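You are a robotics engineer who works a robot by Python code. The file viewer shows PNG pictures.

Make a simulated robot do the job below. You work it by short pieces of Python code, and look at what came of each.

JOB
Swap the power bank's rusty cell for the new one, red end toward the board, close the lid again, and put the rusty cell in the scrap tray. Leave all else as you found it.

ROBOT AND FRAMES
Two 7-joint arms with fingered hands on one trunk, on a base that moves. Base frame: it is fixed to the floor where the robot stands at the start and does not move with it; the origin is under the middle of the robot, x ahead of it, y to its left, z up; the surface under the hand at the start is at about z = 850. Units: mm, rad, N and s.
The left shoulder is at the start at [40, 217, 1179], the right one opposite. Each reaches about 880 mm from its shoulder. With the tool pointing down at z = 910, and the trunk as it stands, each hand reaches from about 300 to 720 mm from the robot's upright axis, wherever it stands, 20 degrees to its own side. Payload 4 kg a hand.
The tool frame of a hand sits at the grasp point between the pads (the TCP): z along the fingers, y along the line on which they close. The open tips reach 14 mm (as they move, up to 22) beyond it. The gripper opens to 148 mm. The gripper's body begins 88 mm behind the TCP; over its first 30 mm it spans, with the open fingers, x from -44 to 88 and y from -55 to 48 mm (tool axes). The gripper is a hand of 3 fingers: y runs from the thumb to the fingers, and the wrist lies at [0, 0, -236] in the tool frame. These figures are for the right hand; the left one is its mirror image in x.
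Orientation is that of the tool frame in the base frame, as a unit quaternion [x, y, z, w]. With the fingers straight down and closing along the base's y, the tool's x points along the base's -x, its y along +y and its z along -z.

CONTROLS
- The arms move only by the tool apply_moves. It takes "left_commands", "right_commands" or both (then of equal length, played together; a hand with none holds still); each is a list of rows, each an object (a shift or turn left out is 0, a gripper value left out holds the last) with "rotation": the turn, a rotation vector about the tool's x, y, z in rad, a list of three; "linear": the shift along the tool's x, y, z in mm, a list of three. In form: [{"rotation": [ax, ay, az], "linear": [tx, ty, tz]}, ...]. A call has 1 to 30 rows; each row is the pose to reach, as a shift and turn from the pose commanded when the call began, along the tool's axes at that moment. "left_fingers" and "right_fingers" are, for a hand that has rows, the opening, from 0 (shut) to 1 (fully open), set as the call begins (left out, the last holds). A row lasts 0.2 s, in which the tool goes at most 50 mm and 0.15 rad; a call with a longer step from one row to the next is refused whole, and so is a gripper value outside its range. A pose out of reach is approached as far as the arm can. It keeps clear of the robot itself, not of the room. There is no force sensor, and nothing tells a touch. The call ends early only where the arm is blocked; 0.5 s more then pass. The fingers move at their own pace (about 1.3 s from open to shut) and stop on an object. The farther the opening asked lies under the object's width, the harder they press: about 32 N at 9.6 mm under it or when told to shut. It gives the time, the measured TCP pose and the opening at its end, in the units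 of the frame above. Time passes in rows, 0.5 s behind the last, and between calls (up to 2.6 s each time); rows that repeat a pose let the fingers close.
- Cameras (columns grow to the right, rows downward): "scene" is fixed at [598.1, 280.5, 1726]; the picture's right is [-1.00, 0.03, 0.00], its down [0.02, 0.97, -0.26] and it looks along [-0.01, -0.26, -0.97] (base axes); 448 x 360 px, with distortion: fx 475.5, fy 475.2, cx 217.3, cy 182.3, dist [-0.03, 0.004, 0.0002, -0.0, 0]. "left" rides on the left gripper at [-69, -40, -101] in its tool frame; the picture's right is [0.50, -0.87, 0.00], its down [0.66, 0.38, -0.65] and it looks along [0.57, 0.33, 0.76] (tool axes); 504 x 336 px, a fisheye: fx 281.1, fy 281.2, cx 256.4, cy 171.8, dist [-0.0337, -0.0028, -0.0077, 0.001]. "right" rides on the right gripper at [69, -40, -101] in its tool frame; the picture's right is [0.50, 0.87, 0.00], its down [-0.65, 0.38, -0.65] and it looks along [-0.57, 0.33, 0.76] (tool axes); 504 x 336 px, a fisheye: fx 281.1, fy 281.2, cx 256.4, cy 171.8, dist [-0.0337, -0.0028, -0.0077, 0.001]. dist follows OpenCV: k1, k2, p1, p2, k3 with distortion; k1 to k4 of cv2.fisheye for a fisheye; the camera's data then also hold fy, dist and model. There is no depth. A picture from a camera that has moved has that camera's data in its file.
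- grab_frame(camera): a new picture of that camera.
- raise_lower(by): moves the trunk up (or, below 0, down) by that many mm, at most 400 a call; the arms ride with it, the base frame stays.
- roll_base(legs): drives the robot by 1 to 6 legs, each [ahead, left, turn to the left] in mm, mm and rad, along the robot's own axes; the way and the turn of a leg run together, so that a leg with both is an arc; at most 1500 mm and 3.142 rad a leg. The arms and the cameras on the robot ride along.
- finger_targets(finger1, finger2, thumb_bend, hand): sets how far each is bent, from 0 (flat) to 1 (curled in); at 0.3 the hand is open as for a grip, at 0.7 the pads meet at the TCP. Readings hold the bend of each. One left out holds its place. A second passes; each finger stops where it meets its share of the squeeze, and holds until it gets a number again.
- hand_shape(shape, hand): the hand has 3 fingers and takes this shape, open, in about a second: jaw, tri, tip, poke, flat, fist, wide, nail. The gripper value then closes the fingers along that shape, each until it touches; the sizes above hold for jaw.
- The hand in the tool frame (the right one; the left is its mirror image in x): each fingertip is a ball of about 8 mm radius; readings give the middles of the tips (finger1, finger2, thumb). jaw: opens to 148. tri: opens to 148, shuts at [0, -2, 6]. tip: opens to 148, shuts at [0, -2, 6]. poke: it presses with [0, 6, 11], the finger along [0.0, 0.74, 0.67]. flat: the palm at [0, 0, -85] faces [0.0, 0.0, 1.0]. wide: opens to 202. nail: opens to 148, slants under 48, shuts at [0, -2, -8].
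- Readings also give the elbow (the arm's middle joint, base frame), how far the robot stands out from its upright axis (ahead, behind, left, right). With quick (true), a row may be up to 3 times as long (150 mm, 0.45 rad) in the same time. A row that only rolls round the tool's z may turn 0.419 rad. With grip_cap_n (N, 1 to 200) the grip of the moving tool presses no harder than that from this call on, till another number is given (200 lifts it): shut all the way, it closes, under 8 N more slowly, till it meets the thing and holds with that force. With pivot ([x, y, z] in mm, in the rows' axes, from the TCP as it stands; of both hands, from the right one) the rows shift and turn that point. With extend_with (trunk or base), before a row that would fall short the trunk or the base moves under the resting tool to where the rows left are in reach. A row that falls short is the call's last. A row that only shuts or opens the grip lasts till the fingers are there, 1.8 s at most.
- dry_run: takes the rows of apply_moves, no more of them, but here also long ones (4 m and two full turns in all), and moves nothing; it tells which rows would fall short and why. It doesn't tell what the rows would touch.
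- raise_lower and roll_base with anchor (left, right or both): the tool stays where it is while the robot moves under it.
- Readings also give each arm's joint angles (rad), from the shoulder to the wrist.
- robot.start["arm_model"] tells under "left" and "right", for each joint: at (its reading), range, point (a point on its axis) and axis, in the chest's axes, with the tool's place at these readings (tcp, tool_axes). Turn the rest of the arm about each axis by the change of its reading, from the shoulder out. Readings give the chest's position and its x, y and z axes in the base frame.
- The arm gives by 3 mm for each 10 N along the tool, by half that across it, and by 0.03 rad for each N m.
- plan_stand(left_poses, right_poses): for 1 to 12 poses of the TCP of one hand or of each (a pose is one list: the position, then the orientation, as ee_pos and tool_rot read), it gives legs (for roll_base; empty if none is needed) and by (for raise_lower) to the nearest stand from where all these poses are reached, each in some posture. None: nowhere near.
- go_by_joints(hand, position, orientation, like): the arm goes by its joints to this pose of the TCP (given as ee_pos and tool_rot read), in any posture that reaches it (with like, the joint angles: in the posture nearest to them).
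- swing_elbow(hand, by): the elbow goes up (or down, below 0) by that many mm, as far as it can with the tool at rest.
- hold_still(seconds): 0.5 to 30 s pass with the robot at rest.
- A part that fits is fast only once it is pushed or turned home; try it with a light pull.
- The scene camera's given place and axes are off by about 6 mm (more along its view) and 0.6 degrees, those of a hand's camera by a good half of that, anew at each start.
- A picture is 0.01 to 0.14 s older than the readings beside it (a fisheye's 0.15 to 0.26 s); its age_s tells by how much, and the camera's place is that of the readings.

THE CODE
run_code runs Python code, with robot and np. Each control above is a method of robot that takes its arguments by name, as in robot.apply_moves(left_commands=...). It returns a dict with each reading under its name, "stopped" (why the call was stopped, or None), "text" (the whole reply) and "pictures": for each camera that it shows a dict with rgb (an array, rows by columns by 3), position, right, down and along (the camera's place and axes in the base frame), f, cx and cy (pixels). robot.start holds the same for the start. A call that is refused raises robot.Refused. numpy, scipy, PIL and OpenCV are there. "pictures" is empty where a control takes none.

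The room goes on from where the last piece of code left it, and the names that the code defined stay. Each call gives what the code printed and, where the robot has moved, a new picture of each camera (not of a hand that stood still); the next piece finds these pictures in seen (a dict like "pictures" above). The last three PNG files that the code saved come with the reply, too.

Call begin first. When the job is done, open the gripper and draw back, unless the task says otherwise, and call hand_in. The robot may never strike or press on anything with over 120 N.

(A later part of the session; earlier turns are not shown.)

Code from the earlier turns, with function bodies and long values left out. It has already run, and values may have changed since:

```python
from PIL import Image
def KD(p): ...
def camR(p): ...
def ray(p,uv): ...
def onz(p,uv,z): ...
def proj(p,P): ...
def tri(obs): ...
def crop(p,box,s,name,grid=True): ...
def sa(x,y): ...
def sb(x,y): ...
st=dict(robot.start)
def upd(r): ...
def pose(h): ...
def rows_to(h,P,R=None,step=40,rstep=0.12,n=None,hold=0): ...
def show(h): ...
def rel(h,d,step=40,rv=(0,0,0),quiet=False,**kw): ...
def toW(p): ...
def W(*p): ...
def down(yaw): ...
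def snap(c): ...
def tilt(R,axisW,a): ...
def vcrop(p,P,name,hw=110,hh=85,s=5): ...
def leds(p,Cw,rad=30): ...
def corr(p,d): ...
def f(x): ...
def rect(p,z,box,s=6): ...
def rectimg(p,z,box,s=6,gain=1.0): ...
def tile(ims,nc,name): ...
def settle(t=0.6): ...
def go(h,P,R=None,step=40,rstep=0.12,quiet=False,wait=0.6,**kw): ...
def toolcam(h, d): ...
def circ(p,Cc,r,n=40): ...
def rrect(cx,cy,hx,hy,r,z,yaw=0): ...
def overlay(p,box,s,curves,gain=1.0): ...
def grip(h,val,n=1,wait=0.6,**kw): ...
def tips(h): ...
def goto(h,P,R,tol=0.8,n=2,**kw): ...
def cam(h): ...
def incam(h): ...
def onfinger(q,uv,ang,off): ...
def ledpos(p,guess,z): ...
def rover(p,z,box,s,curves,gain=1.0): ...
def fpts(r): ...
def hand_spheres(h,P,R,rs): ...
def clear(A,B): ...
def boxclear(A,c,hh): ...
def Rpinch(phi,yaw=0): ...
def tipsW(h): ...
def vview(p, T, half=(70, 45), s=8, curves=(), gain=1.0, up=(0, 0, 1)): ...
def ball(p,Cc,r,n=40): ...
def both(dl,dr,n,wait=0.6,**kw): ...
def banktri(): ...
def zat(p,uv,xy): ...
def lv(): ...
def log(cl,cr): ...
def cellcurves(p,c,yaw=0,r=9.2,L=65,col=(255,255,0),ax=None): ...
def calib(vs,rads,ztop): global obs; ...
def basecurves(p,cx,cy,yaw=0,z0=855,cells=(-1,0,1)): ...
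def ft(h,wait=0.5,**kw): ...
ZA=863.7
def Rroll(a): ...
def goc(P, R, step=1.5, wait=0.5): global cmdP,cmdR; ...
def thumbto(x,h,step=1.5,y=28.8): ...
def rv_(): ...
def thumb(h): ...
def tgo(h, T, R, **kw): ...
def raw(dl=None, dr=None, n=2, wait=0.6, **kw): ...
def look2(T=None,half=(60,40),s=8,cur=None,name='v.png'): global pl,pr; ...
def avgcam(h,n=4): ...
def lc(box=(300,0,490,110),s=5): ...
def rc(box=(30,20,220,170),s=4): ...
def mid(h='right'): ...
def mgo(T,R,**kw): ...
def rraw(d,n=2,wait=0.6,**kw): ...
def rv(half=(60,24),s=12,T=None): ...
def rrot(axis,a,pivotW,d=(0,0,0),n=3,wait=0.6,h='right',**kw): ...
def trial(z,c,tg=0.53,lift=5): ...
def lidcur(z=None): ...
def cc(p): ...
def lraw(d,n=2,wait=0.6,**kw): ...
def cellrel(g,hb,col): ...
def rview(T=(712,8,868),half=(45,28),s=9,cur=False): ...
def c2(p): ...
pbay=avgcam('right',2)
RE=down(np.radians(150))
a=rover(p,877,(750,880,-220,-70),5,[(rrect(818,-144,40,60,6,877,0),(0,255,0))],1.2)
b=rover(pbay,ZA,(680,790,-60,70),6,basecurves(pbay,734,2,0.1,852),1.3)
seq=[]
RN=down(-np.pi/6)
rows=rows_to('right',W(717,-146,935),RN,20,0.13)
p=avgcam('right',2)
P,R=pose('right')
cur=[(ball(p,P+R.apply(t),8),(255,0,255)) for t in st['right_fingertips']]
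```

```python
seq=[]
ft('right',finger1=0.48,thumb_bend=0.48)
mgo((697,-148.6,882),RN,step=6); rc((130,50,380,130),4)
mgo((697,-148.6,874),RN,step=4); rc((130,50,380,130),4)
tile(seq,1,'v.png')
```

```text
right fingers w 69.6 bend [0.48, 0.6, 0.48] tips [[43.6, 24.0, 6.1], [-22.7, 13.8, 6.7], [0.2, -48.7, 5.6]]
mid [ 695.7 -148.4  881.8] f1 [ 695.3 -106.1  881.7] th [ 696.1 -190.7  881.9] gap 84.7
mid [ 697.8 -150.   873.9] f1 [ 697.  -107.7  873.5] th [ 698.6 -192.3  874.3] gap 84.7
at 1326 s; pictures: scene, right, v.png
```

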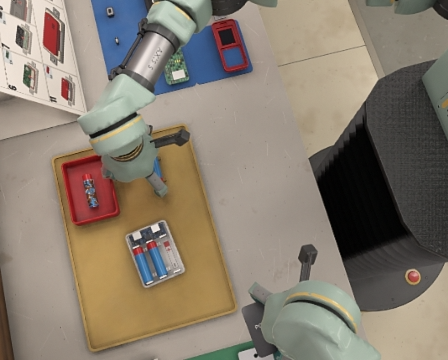

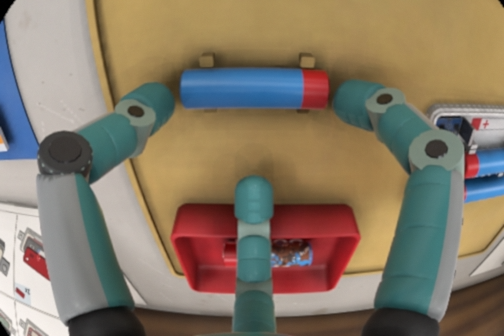

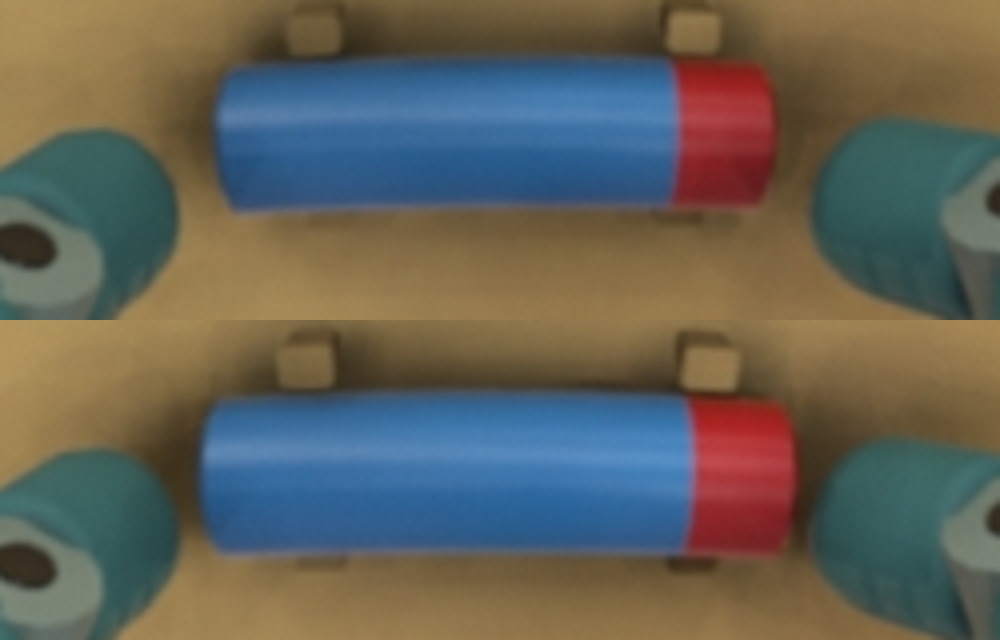

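```python
seq=[]
rraw((-4.5,0,-1),n=3,grip_cap_n=12); rc((130,50,380,130),4)
ft('right',finger1=0.54,thumb_bend=0.525); print(tipsW('right')[[0,2]].round(1).tolist()); rc((130,50,380,130),4)
rraw((0,0,10),n=5); rc((130,50,380,130),4)
tile(seq,1,'v.png')
```

```text
mid [ 694.2 -149.9  871.4] f1 [ 693.4 -107.6  871. ] th [ 695.  -192.3  871.8] gap 84.7
right fingers w 61.2 bend [0.49, 0.6, 0.53] tips [[39.6, 25.2, 5.8], [-22.7, 13.8, 6.7], [0.4, -39.8, 6.9]]
[[697.7, -109.8, 871.9], [699.5, -185.6, 871.2]]
mid [ 699.8 -146.2  882.1] f1 [ 699.8 -108.8  881.9] th [ 699.8 -183.7  882.3] gap 74.9
at 1332 s; pictures: scene, right, v.png
```

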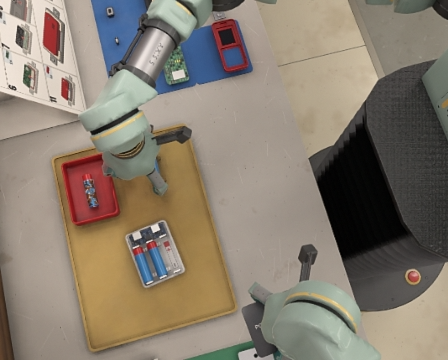

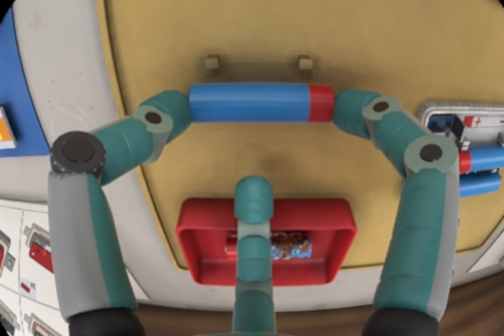

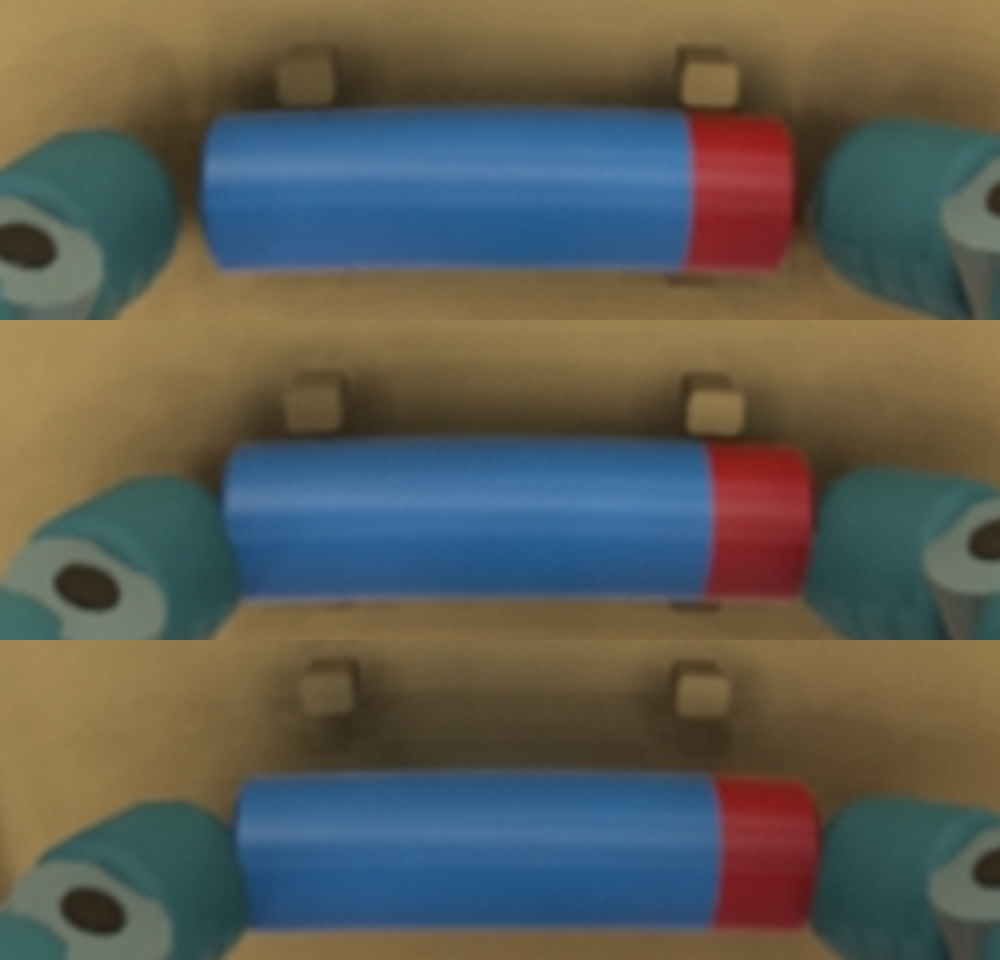

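```python
rraw((0,0,30),n=6)
mgo((700,-120,915),down(0.9),step=10,rstep=0.08); 
BY=0.1; RE=down(np.radians(150)+BY)
mgo((700,-80,915),RE,step=10,rstep=0.08)
mgo((706,13,900),RE,step=10)
p=avgcam('right',3)
def heldcell(dz=-8.5):
    m=mid(); return (m[0],m[1],m[2]+dz)
def c3(p): return basecurves(p,734,3,BY,852,cells=(0,))+cellcurves(p,heldcell(),BY,L=63.5,col=(255,0,255))
vview(p,W(715,12,872),(62,36),11,c3(p),1.3).save('v.png')
```

```text
mid [ 700.  -145.8  912.7] f1 [ 700.  -108.3  912.5] th [ 700.  -183.2  912.9] gap 74.9
mid [ 698.7 -118.8  913.7] f1 [ 661.7 -113.1  913.8] th [ 735.7 -124.5  913.6] gap 74.9
mid [702.  -79.6 916.2] f1 [ 705.4 -116.9  916.3] th [698.5 -42.3 916.2] gap 74.9
mid [705.   12.2 900. ] f1 [708.8 -25.1 900.2] th [701.2  49.4 899.9] gap 74.9
at 1350 s; pictures: scene, right, v.png
```

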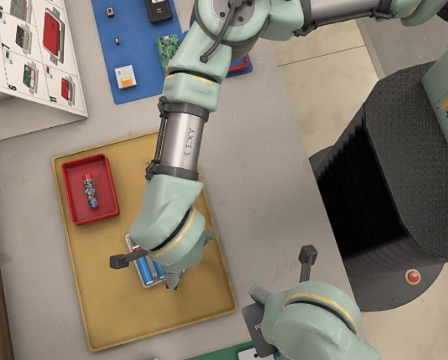

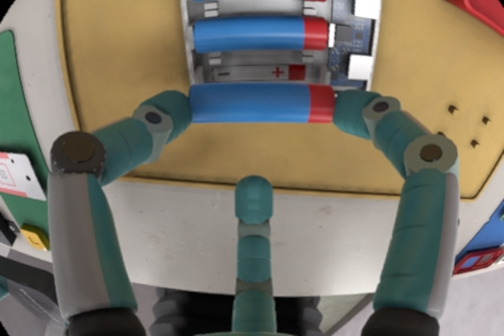

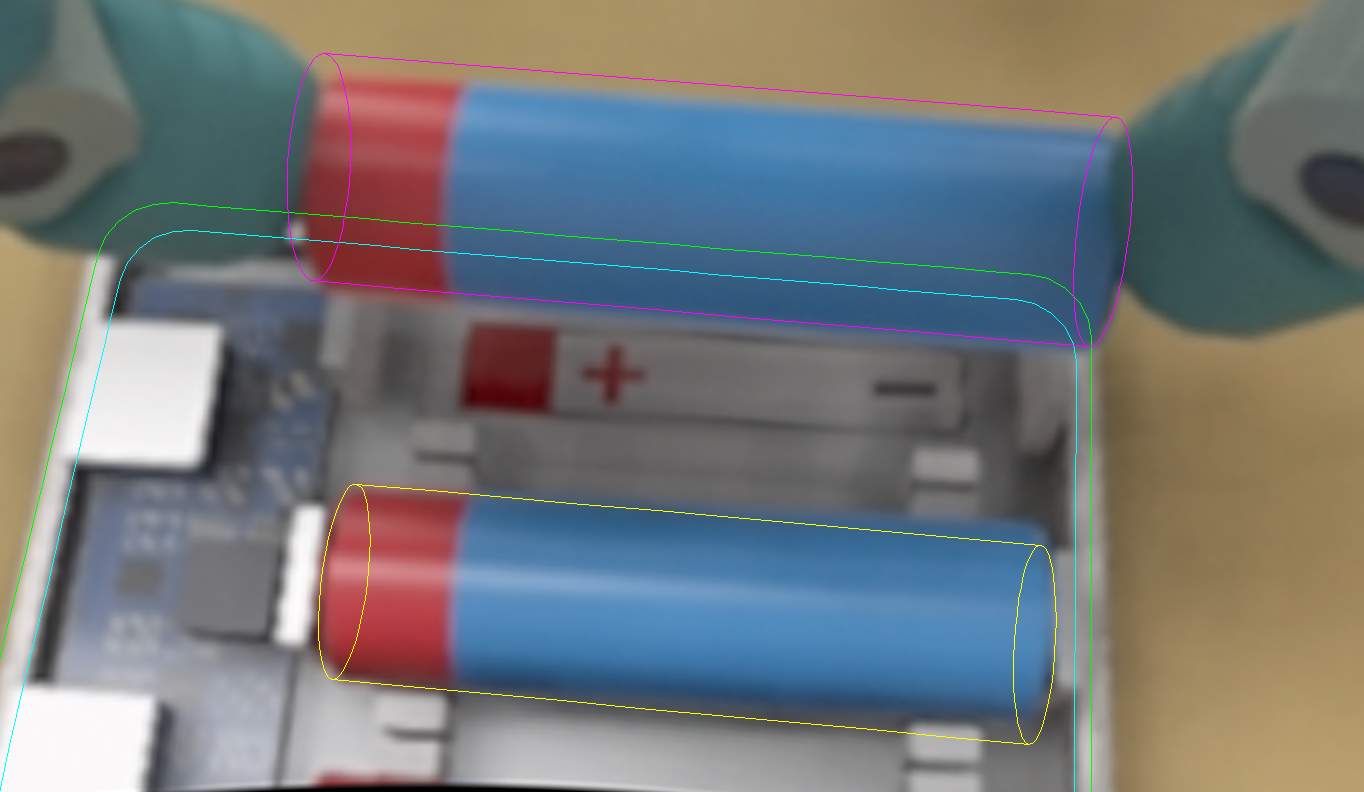

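```python
BY=0.137
rrot((0,0,1),0.02,mid(),d=(1.5,-0.3,-9),n=5)
p=avgcam('right',3)
def c3(p): return basecurves(p,733.5,3,BY,852,cells=(0,))[2:]+cellcurves(p,(706.1,12.4,879),BY,L=63.5,col=(255,0,255))
vview(p,W(715,12,872),(55,30),12,c3(p),1.3).save('v.png'); print(mid())
```

```text
[[710.7, -26.2, 890.0], [660.1, 9.4, 889.0], [701.8, 48.2, 890.3]]
[706.22  11.02 890.18]
at 1352 s; pictures: scene, right, v.png
```

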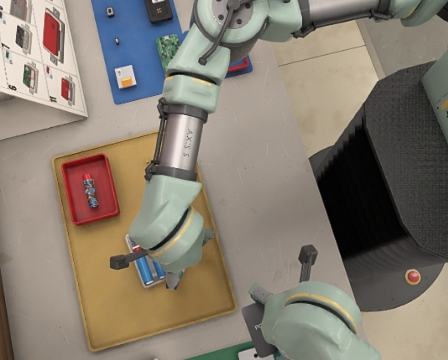

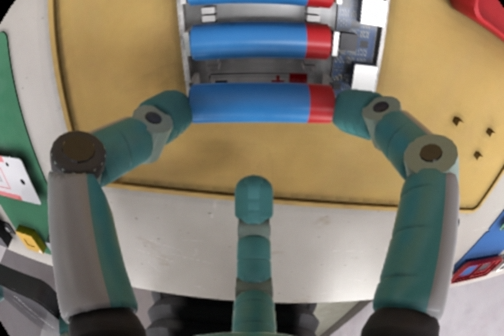

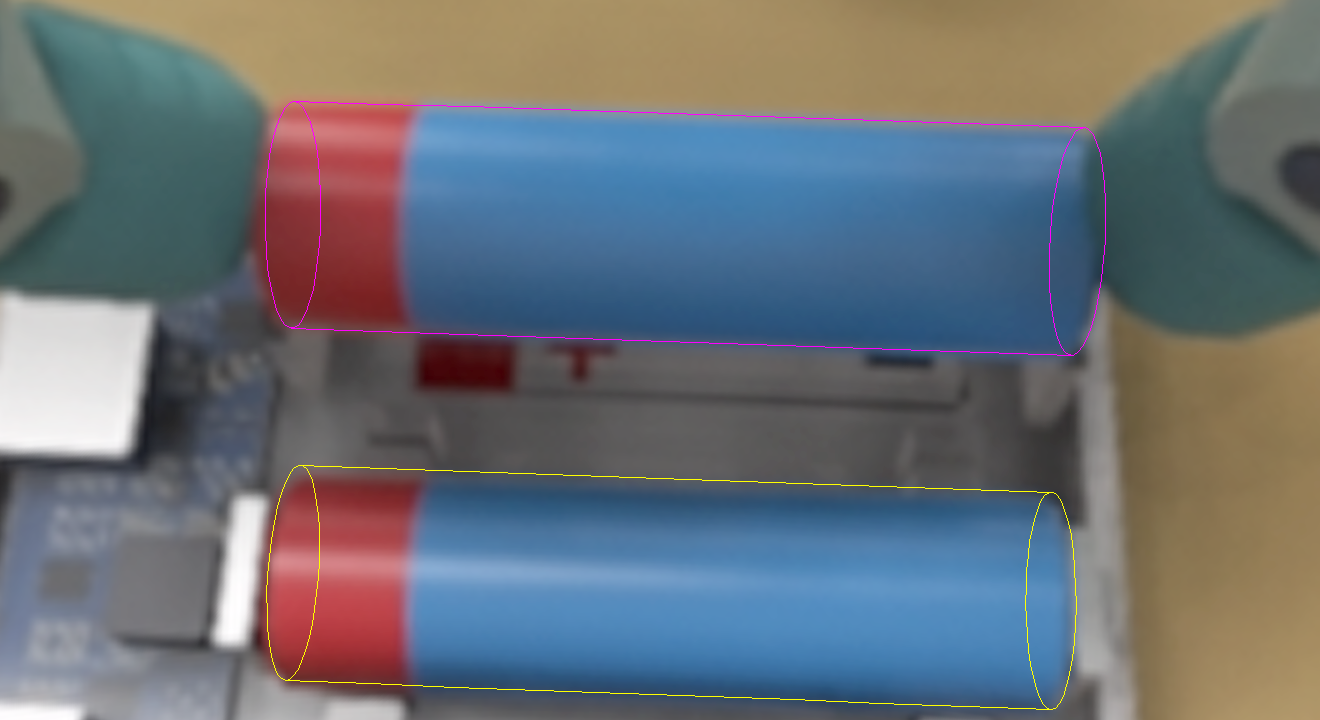

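```python
seq=[]
rraw((0.3,0.6,-4),n=4); rc((130,20,380,130),4)
rraw((0,0,-3),n=3); rc((130,20,380,130),4)
rraw((0,0,-3),n=3); rc((130,20,380,130),4)
tile(seq,1,'v.png')
```

```text
mid [705.9  12.7 887.4] f1 [710.4 -24.4 887.2] th [701.5  49.9 887.5] gap 74.9
mid [705.1  13.5 886.2] f1 [709.5 -23.7 886. ] th [700.6  50.7 886.5] gap 74.9
mid [705.8  12.9 881.7] f1 [710.4 -24.5 881.2] th [701.2  50.3 882.2] gap 75.3
at 1358 s; pictures: scene, right, v.png
```

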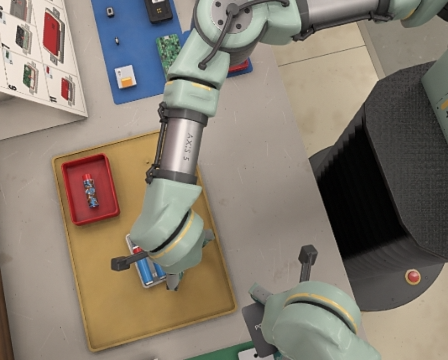

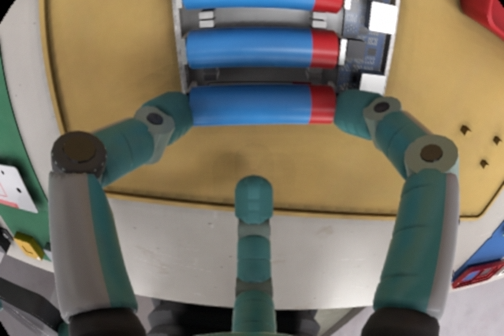

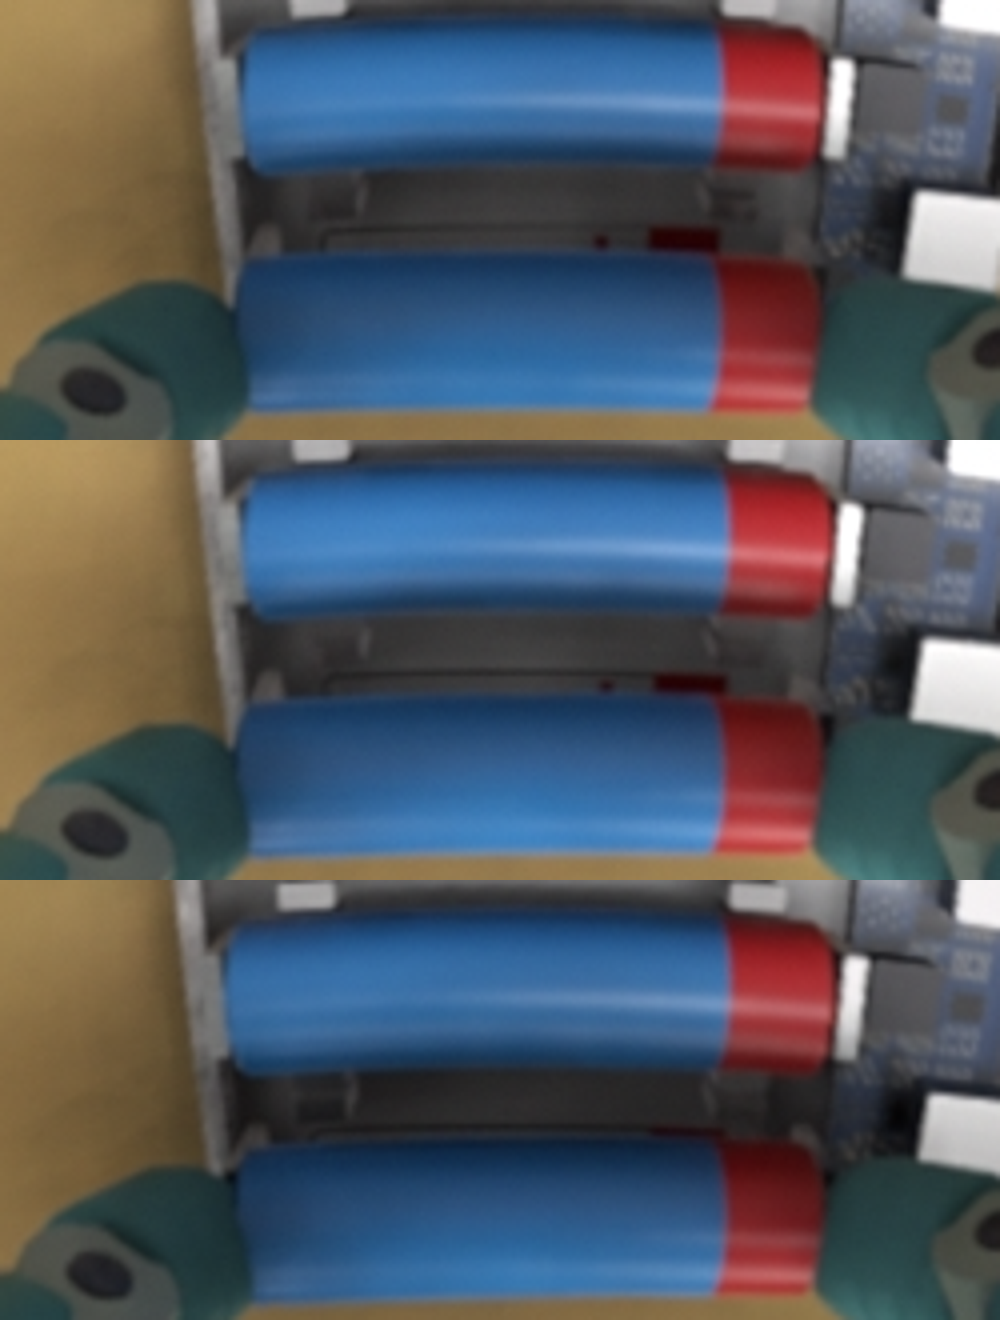

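```python
seq=[]
rraw((0,0,-2.5),n=3); rc((130,20,380,130),4)
ft('right',finger1=0.47,thumb_bend=0.48); rc((130,20,380,130),4)
rraw((0,0,15),n=3); rc((130,20,380,130),4)
tile(seq,1,'v.png')
p=avgcam('right',2)
def c3(p): return basecurves(p,733.5,3,BY,852,cells=(0,-1))[2:]
vview(p,W(715,12,872),(55,30),12,c3(p),1.3).save('w.png'); print(mid())
```

```text
mid [705.4  12.4 880. ] f1 [710.  -25.  879.5] th [700.8  49.8 880.5] gap 75.3
right fingers w 71.7 bend [0.47, 0.6, 0.48] tips [[44.5, 26.1, 8.1], [-22.7, 13.8, 6.7], [0.4, -48.9, 6.1]]
mid [711.4  16.9 891.3] f1 [717.  -26.3 890. ] th [705.7  60.  892.6] gap 87.0
[711.37  16.87 891.31]
at 1364 s; pictures: scene, right, v.png, w.png
```

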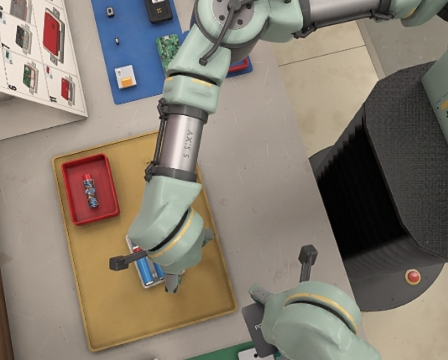

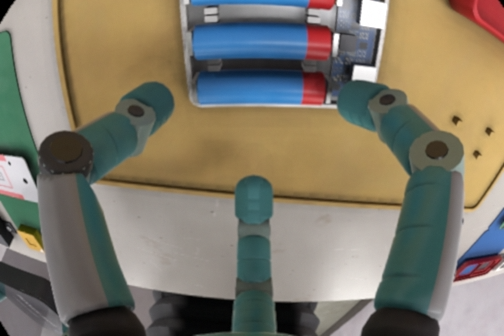

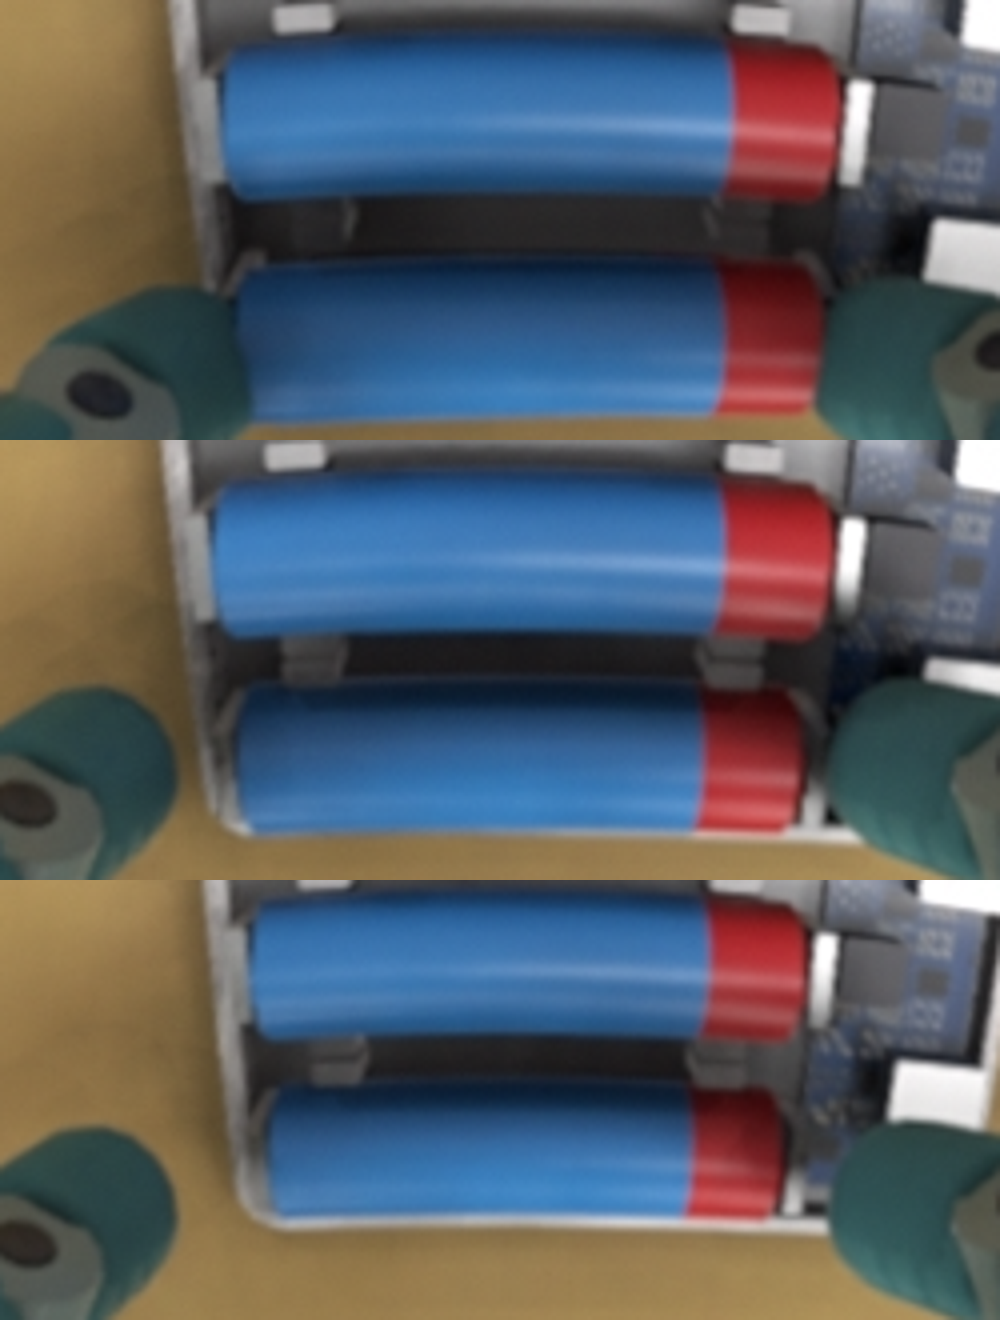

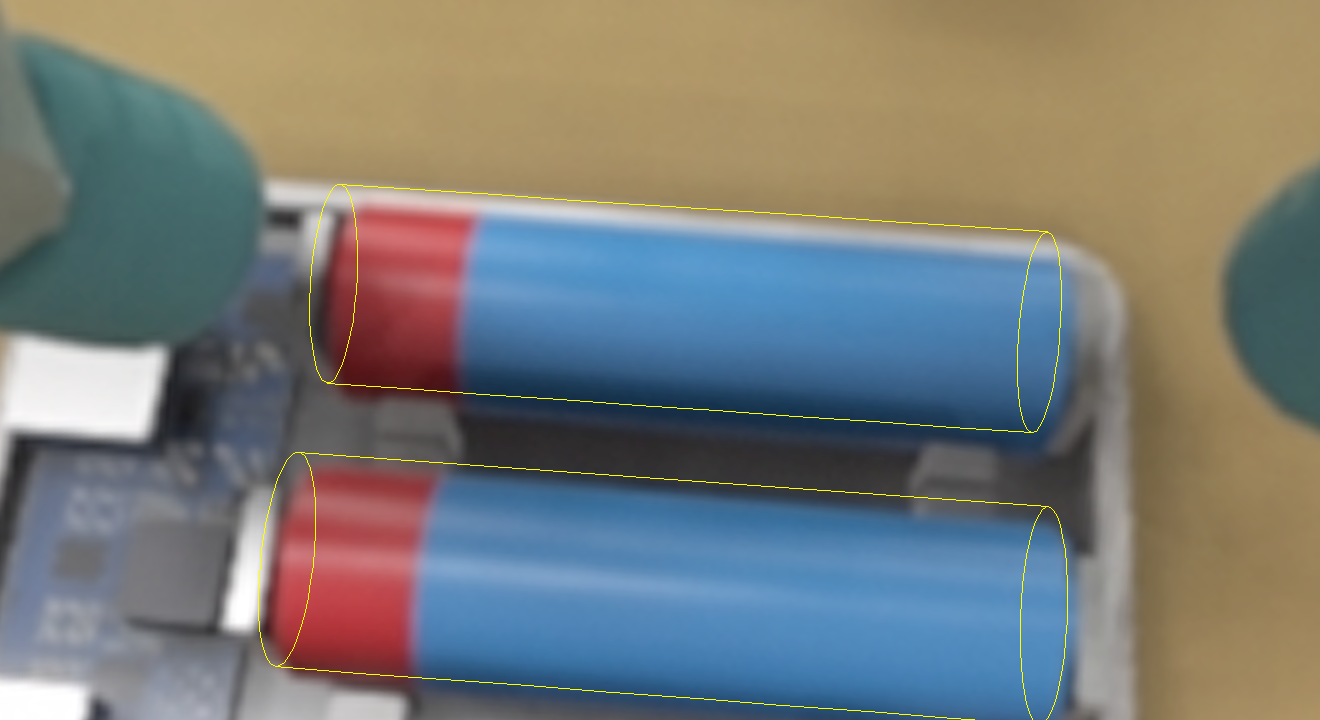

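```python
rraw((0,0,15),n=3)
grip('right',0.6,grip_cap_n=200,wait=1.0)
RR=down(np.pi+BY)
tgo('right',(706.5,13,903),RR,step=12)
tgo('right',(706.5,13,888),RR,step=5)
seq=[]
def rview(T=(712,10,870),half=(50,30),s=9,cur=False):
    p=cam('right'); seq.append(vview(p,W(*T),half,s,cc(p) if cur else (),1.3)); return p
rview()
for i in range(4):
    raw(dr=(0,0,-4),n=3)
    if i in(1,3): rview()
print(st['right_fingertips'])
tile(seq,2,'v.png')
```

```text
mid [711.1  16.6 908. ] f1 [716.8 -26.5 906.7] th [705.5  59.8 909.3] gap 87.0
right thumb [706.2  12.8 902. ] give [-0.3 -0.2 -1. ]
right thumb [707.3  11.7 889.5] give [ 0.8 -1.3  1.5]
L [502.9 168.8 962. ] [552.  171.9 967.4] R [706.9  13.2 884.2] [714.2 -37.7 889.5]
L [502.6 168.7 962. ] [551.7 171.7 967.5] R [706.6  14.1 883.8] [713.8 -36.8 888.6]
L [502.5 167.7 961.9] [551.6 170.8 967.3] R [706.8  14.4 883.4] [714.4 -37.3 887.4]
L [502.2 167.6 962.2] [551.4 170.7 967.5] R [707.2  15.  883.5] [715.1 -36.6 887. ]
[[46.2, 25.7, 6.4], [-44.6, 26.4, 5.5], [-0.4, -52.1, 5.3]]
at 1379 s; pictures: scene, right, v.png
```

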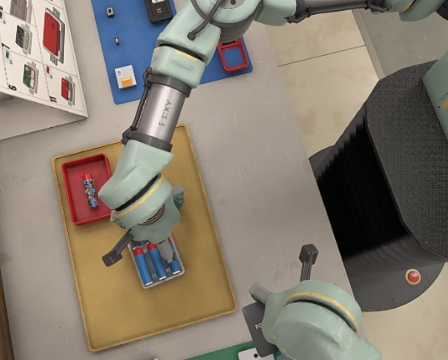

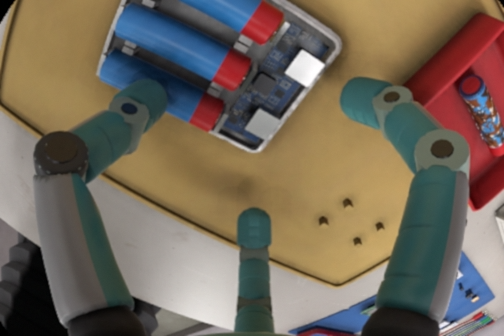

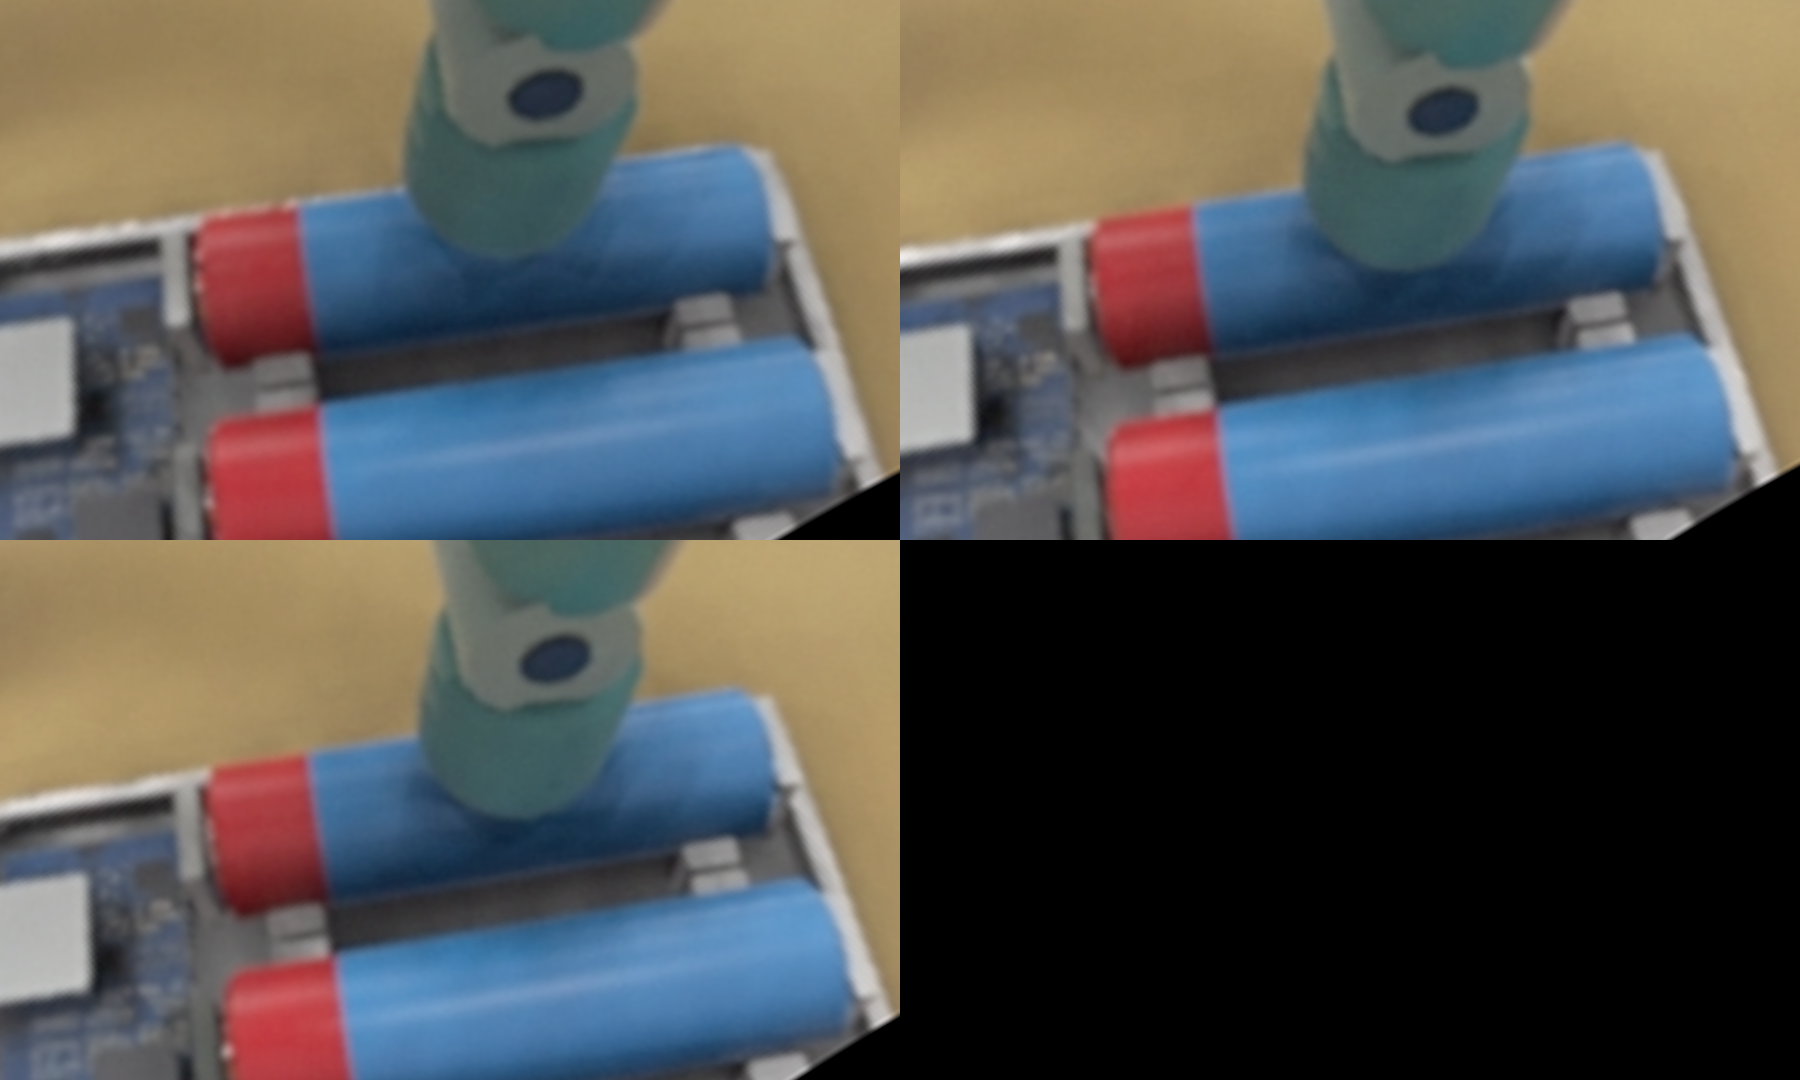

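```python
raw(dr=(0,0,-6),n=3)
raw(dr=(0,0,12),n=4); z1=thumb('right')[2]
raw(dr=(0,0,12),n=4)
raw(dr=(25.6,3.5,0),n=4)
for i in range(3): raw(dr=(0,0,-4),n=3)
raw(dr=(0,0,25),n=4)
```

```text
L [501.9 167.4 962.4] [551.  170.4 967.7] R [709.1  15.5 882.7] [716.1 -37.4 885.7]
L [502.7 168.2 961.7] [551.8 171.3 967.3] R [708.2  16.8 883.3] [714.9 -36.1 888. ]
L [503.6 167.6 963.4] [552.7 170.7 968.9] R [709.3  15.1 890. ] [716.1 -36.7 895.9]
L [503.6 167.6 963.5] [552.7 170.7 968.8] R [734.3  18.4 889.2] [741.  -33.3 895.1]
L [503.6 167.6 963.5] [552.7 170.7 968.8] R [733.8  17.7 885.9] [740.6 -34.  891.8]
L [503.4 167.4 963.5] [552.6 170.6 968.8] R [733.3  17.5 882.8] [740.1 -34.2 888.5]
L [503.2 167.3 963.6] [552.3 170.4 969. ] R [733.5  17.6 882.7] [740.1 -34.2 887.8]
L [503.6 167.7 963.4] [552.7 170.7 968.8] R [733.6  19.7 901.8] [740.9 -32.1 908. ]
at 1394 s; pictures: scene, right
```

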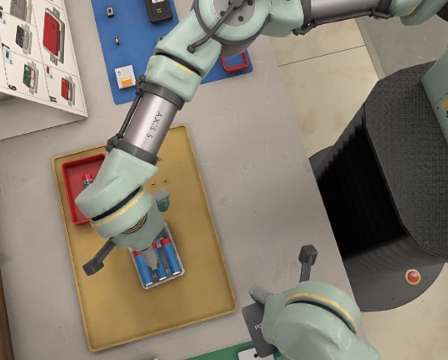

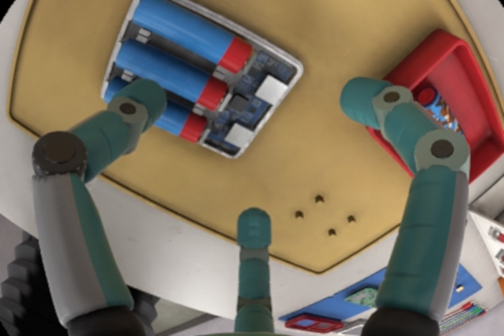

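```python
goto('right',W(725,-25,935),down(np.pi),step=12)
pr=avgcam('right',3)
a=rover(pr,ZA,(680,790,-60,70),8,basecurves(pr,735,4,0.137,852),1.3)
a.save('v.png')
goto('right',W(740,-150,980),down(np.pi),step=25)
go('left',W(535,89,930),down(0.0),step=15,rstep=0.1)
go('left',W(535,89,885),down(0.0),step=10)
go('left',W(535,89,873),down(0.0),step=4)
lraw((0,0,-4),n=3)
grip('left',0.78,grip_cap_n=6,wait=1.2)
lraw((0,0,20),n=3)
pl=avgcam('left',2)
rover(pl,866.5,(480,600,20,160),6,[(rrect(535,97,39.5,51.3,6.5,866.5,0),(0,255,0)),(rrect(535,97,39.5,51.3,6.5,850,0),(0,255,255))],1.5).save('w.png')
```

```text
right t 1397.6 pos [709.  152.1 935. ] W [724.72 -24.41 935.  ] z [0.0, -0.004, -1.0] y [0.244, -0.97, 0.004] w 89.0
right t 1403.0 pos [755.8  34.1 979.3] W [ 741.5  -150.24  979.3 ] z [0.0, -0.004, -1.0] y [0.236, -0.972, 0.004] w 89.0
left t 1408.3 pos [496.4 213.3 932.8] W [533.31  86.53 932.8 ] z [-0.0, 0.002, -1.0] y [-0.238, 0.971, 0.002] w 84.2
left t 1410.6 pos [498.5 215.5 883.4] W [535.88  88.15 883.4 ] z [0.002, 0.0, -1.0] y [-0.242, 0.97, -0.0] w 84.2
left t 1412.4 pos [496.1 217.8 873.1] W [534.11  90.96 873.1 ] z [0.002, 0.0, -1.0] y [-0.242, 0.97, -0.0] w 84.2
L [534.4  89.9 869.7] [   0.2    0.2 -100. ] Rthumb [740.5 -98.  974.2]
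L [534.2  90.7 889.2] [   0.2   -0.  -100. ] Rthumb [740.5 -97.9 974.2]
at 1419 s; pictures: scene, right, left, v.png, w.png
```

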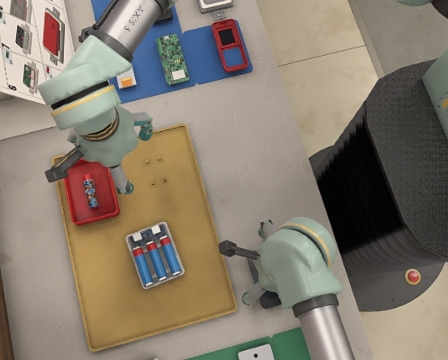

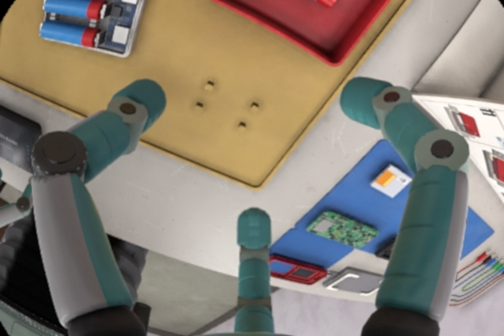

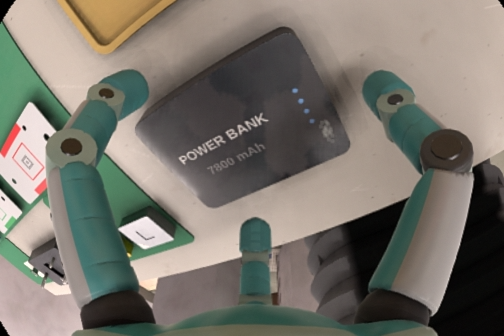

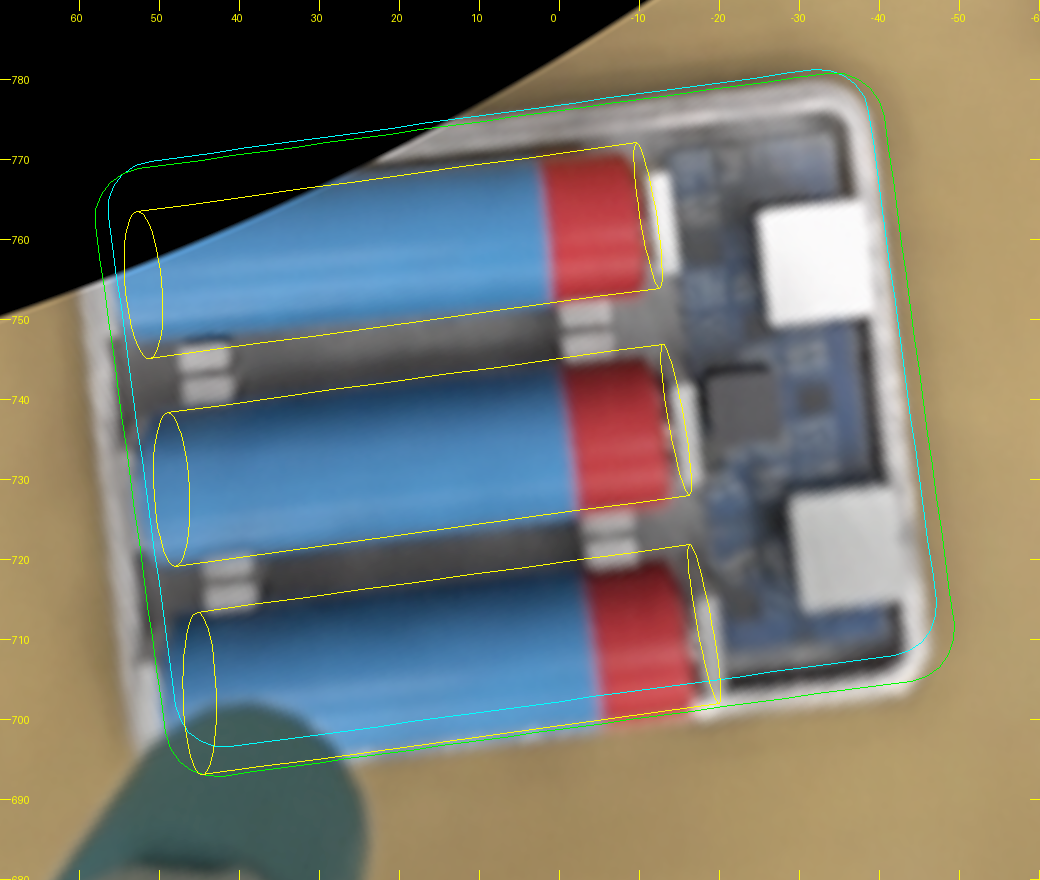

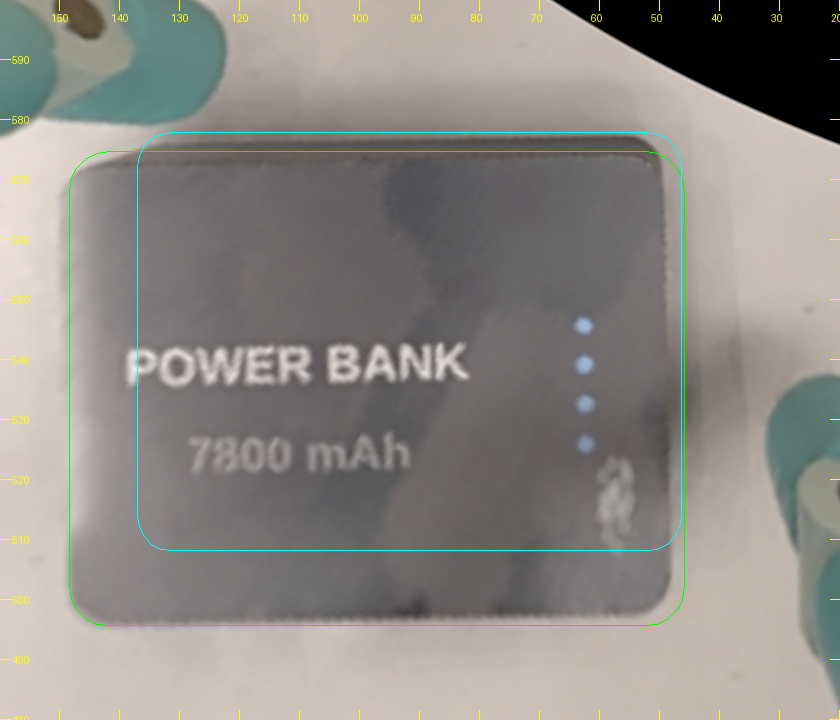

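```python
RLg=down(0.015)
go('left',W(535,93.3,876),RLg,step=5)
go('left',W(535,93.3,868.5),RLg,step=3)
grip('left',0.55,grip_cap_n=6,wait=1.5); print(tipsW('left').round(1).tolist())
grip('left',0.3,grip_cap_n=16,wait=1.5); print(tipsW('left').round(1).tolist())
show('left'); pl0=avgcam('left',3); Pl0,Rl0=pose('left')
rover(pl0,866.5,(480,600,20,160),8,[(rrect(535,99.3,39.5,51.3,6.5,866.5,0.015),(0,255,0)),(rrect(535,99.3,39.5,51.3,6.5,850,0.015),(0,255,255))],1.5).save('w.png')
lraw((0,0,45),n=6)
BY=0.115; RLc=down(BY)
go('left',W(660,20,915),RLc,step=15)
goto('left',W(690,-2,915),RLc,step=10)
pl=avgcam('left',3)
Image.fromarray(pl['rgb']).resize((1008,672),Image.LANCZOS).save('l.png')
rover(pl,ZA,(680,790,-60,70),8,basecurves(pl,734.5,6.3,BY,852),1.3).save('v.png')
```

```text
left t 1420.2 pos [497.4 220.2 875.6] W [535.96  92.98 875.6 ] z [0.0, 0.0, -1.0] y [-0.26, 0.966, 0.0] w 111.7
left t 1422.0 pos [494.8 221.2 868.4] W [533.68  94.58 868.4 ] z [0.0, 0.0, -1.0] y [-0.26, 0.966, 0.0] w 111.7
[[580.0, 119.9, 862.2], [487.6, 118.4, 862.1], [535.0, 40.8, 862.0]]
[[579.4, 118.7, 862.9], [487.9, 116.9, 862.8], [534.4, 42.5, 862.2]]
left t 1426.9 pos [494.8 221.2 868.4] W [533.68  94.58 868.4 ] z [0.0, 0.0, -1.0] y [-0.26, 0.966, 0.0] w 85.9
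L [535.   92.5 914.1] [   0.    0. -100.] Rthumb [740.5 -97.9 974.2]
left t 1432.6 pos [634.6 176.2 913.8] W [658.39  17.01 913.8 ] z [0.002, 0.0, -1.0] y [-0.347, 0.938, -0.0] w 84.9
left t 1438.0 pos [670.  165.8 915.6] W [690.21  -1.66 915.6 ] z [-0.004, 0.001, -1.0] y [-0.347, 0.938, 0.003] w 85.0
at 1438 s; pictures: scene, left, w.png, l.png, v.png
```

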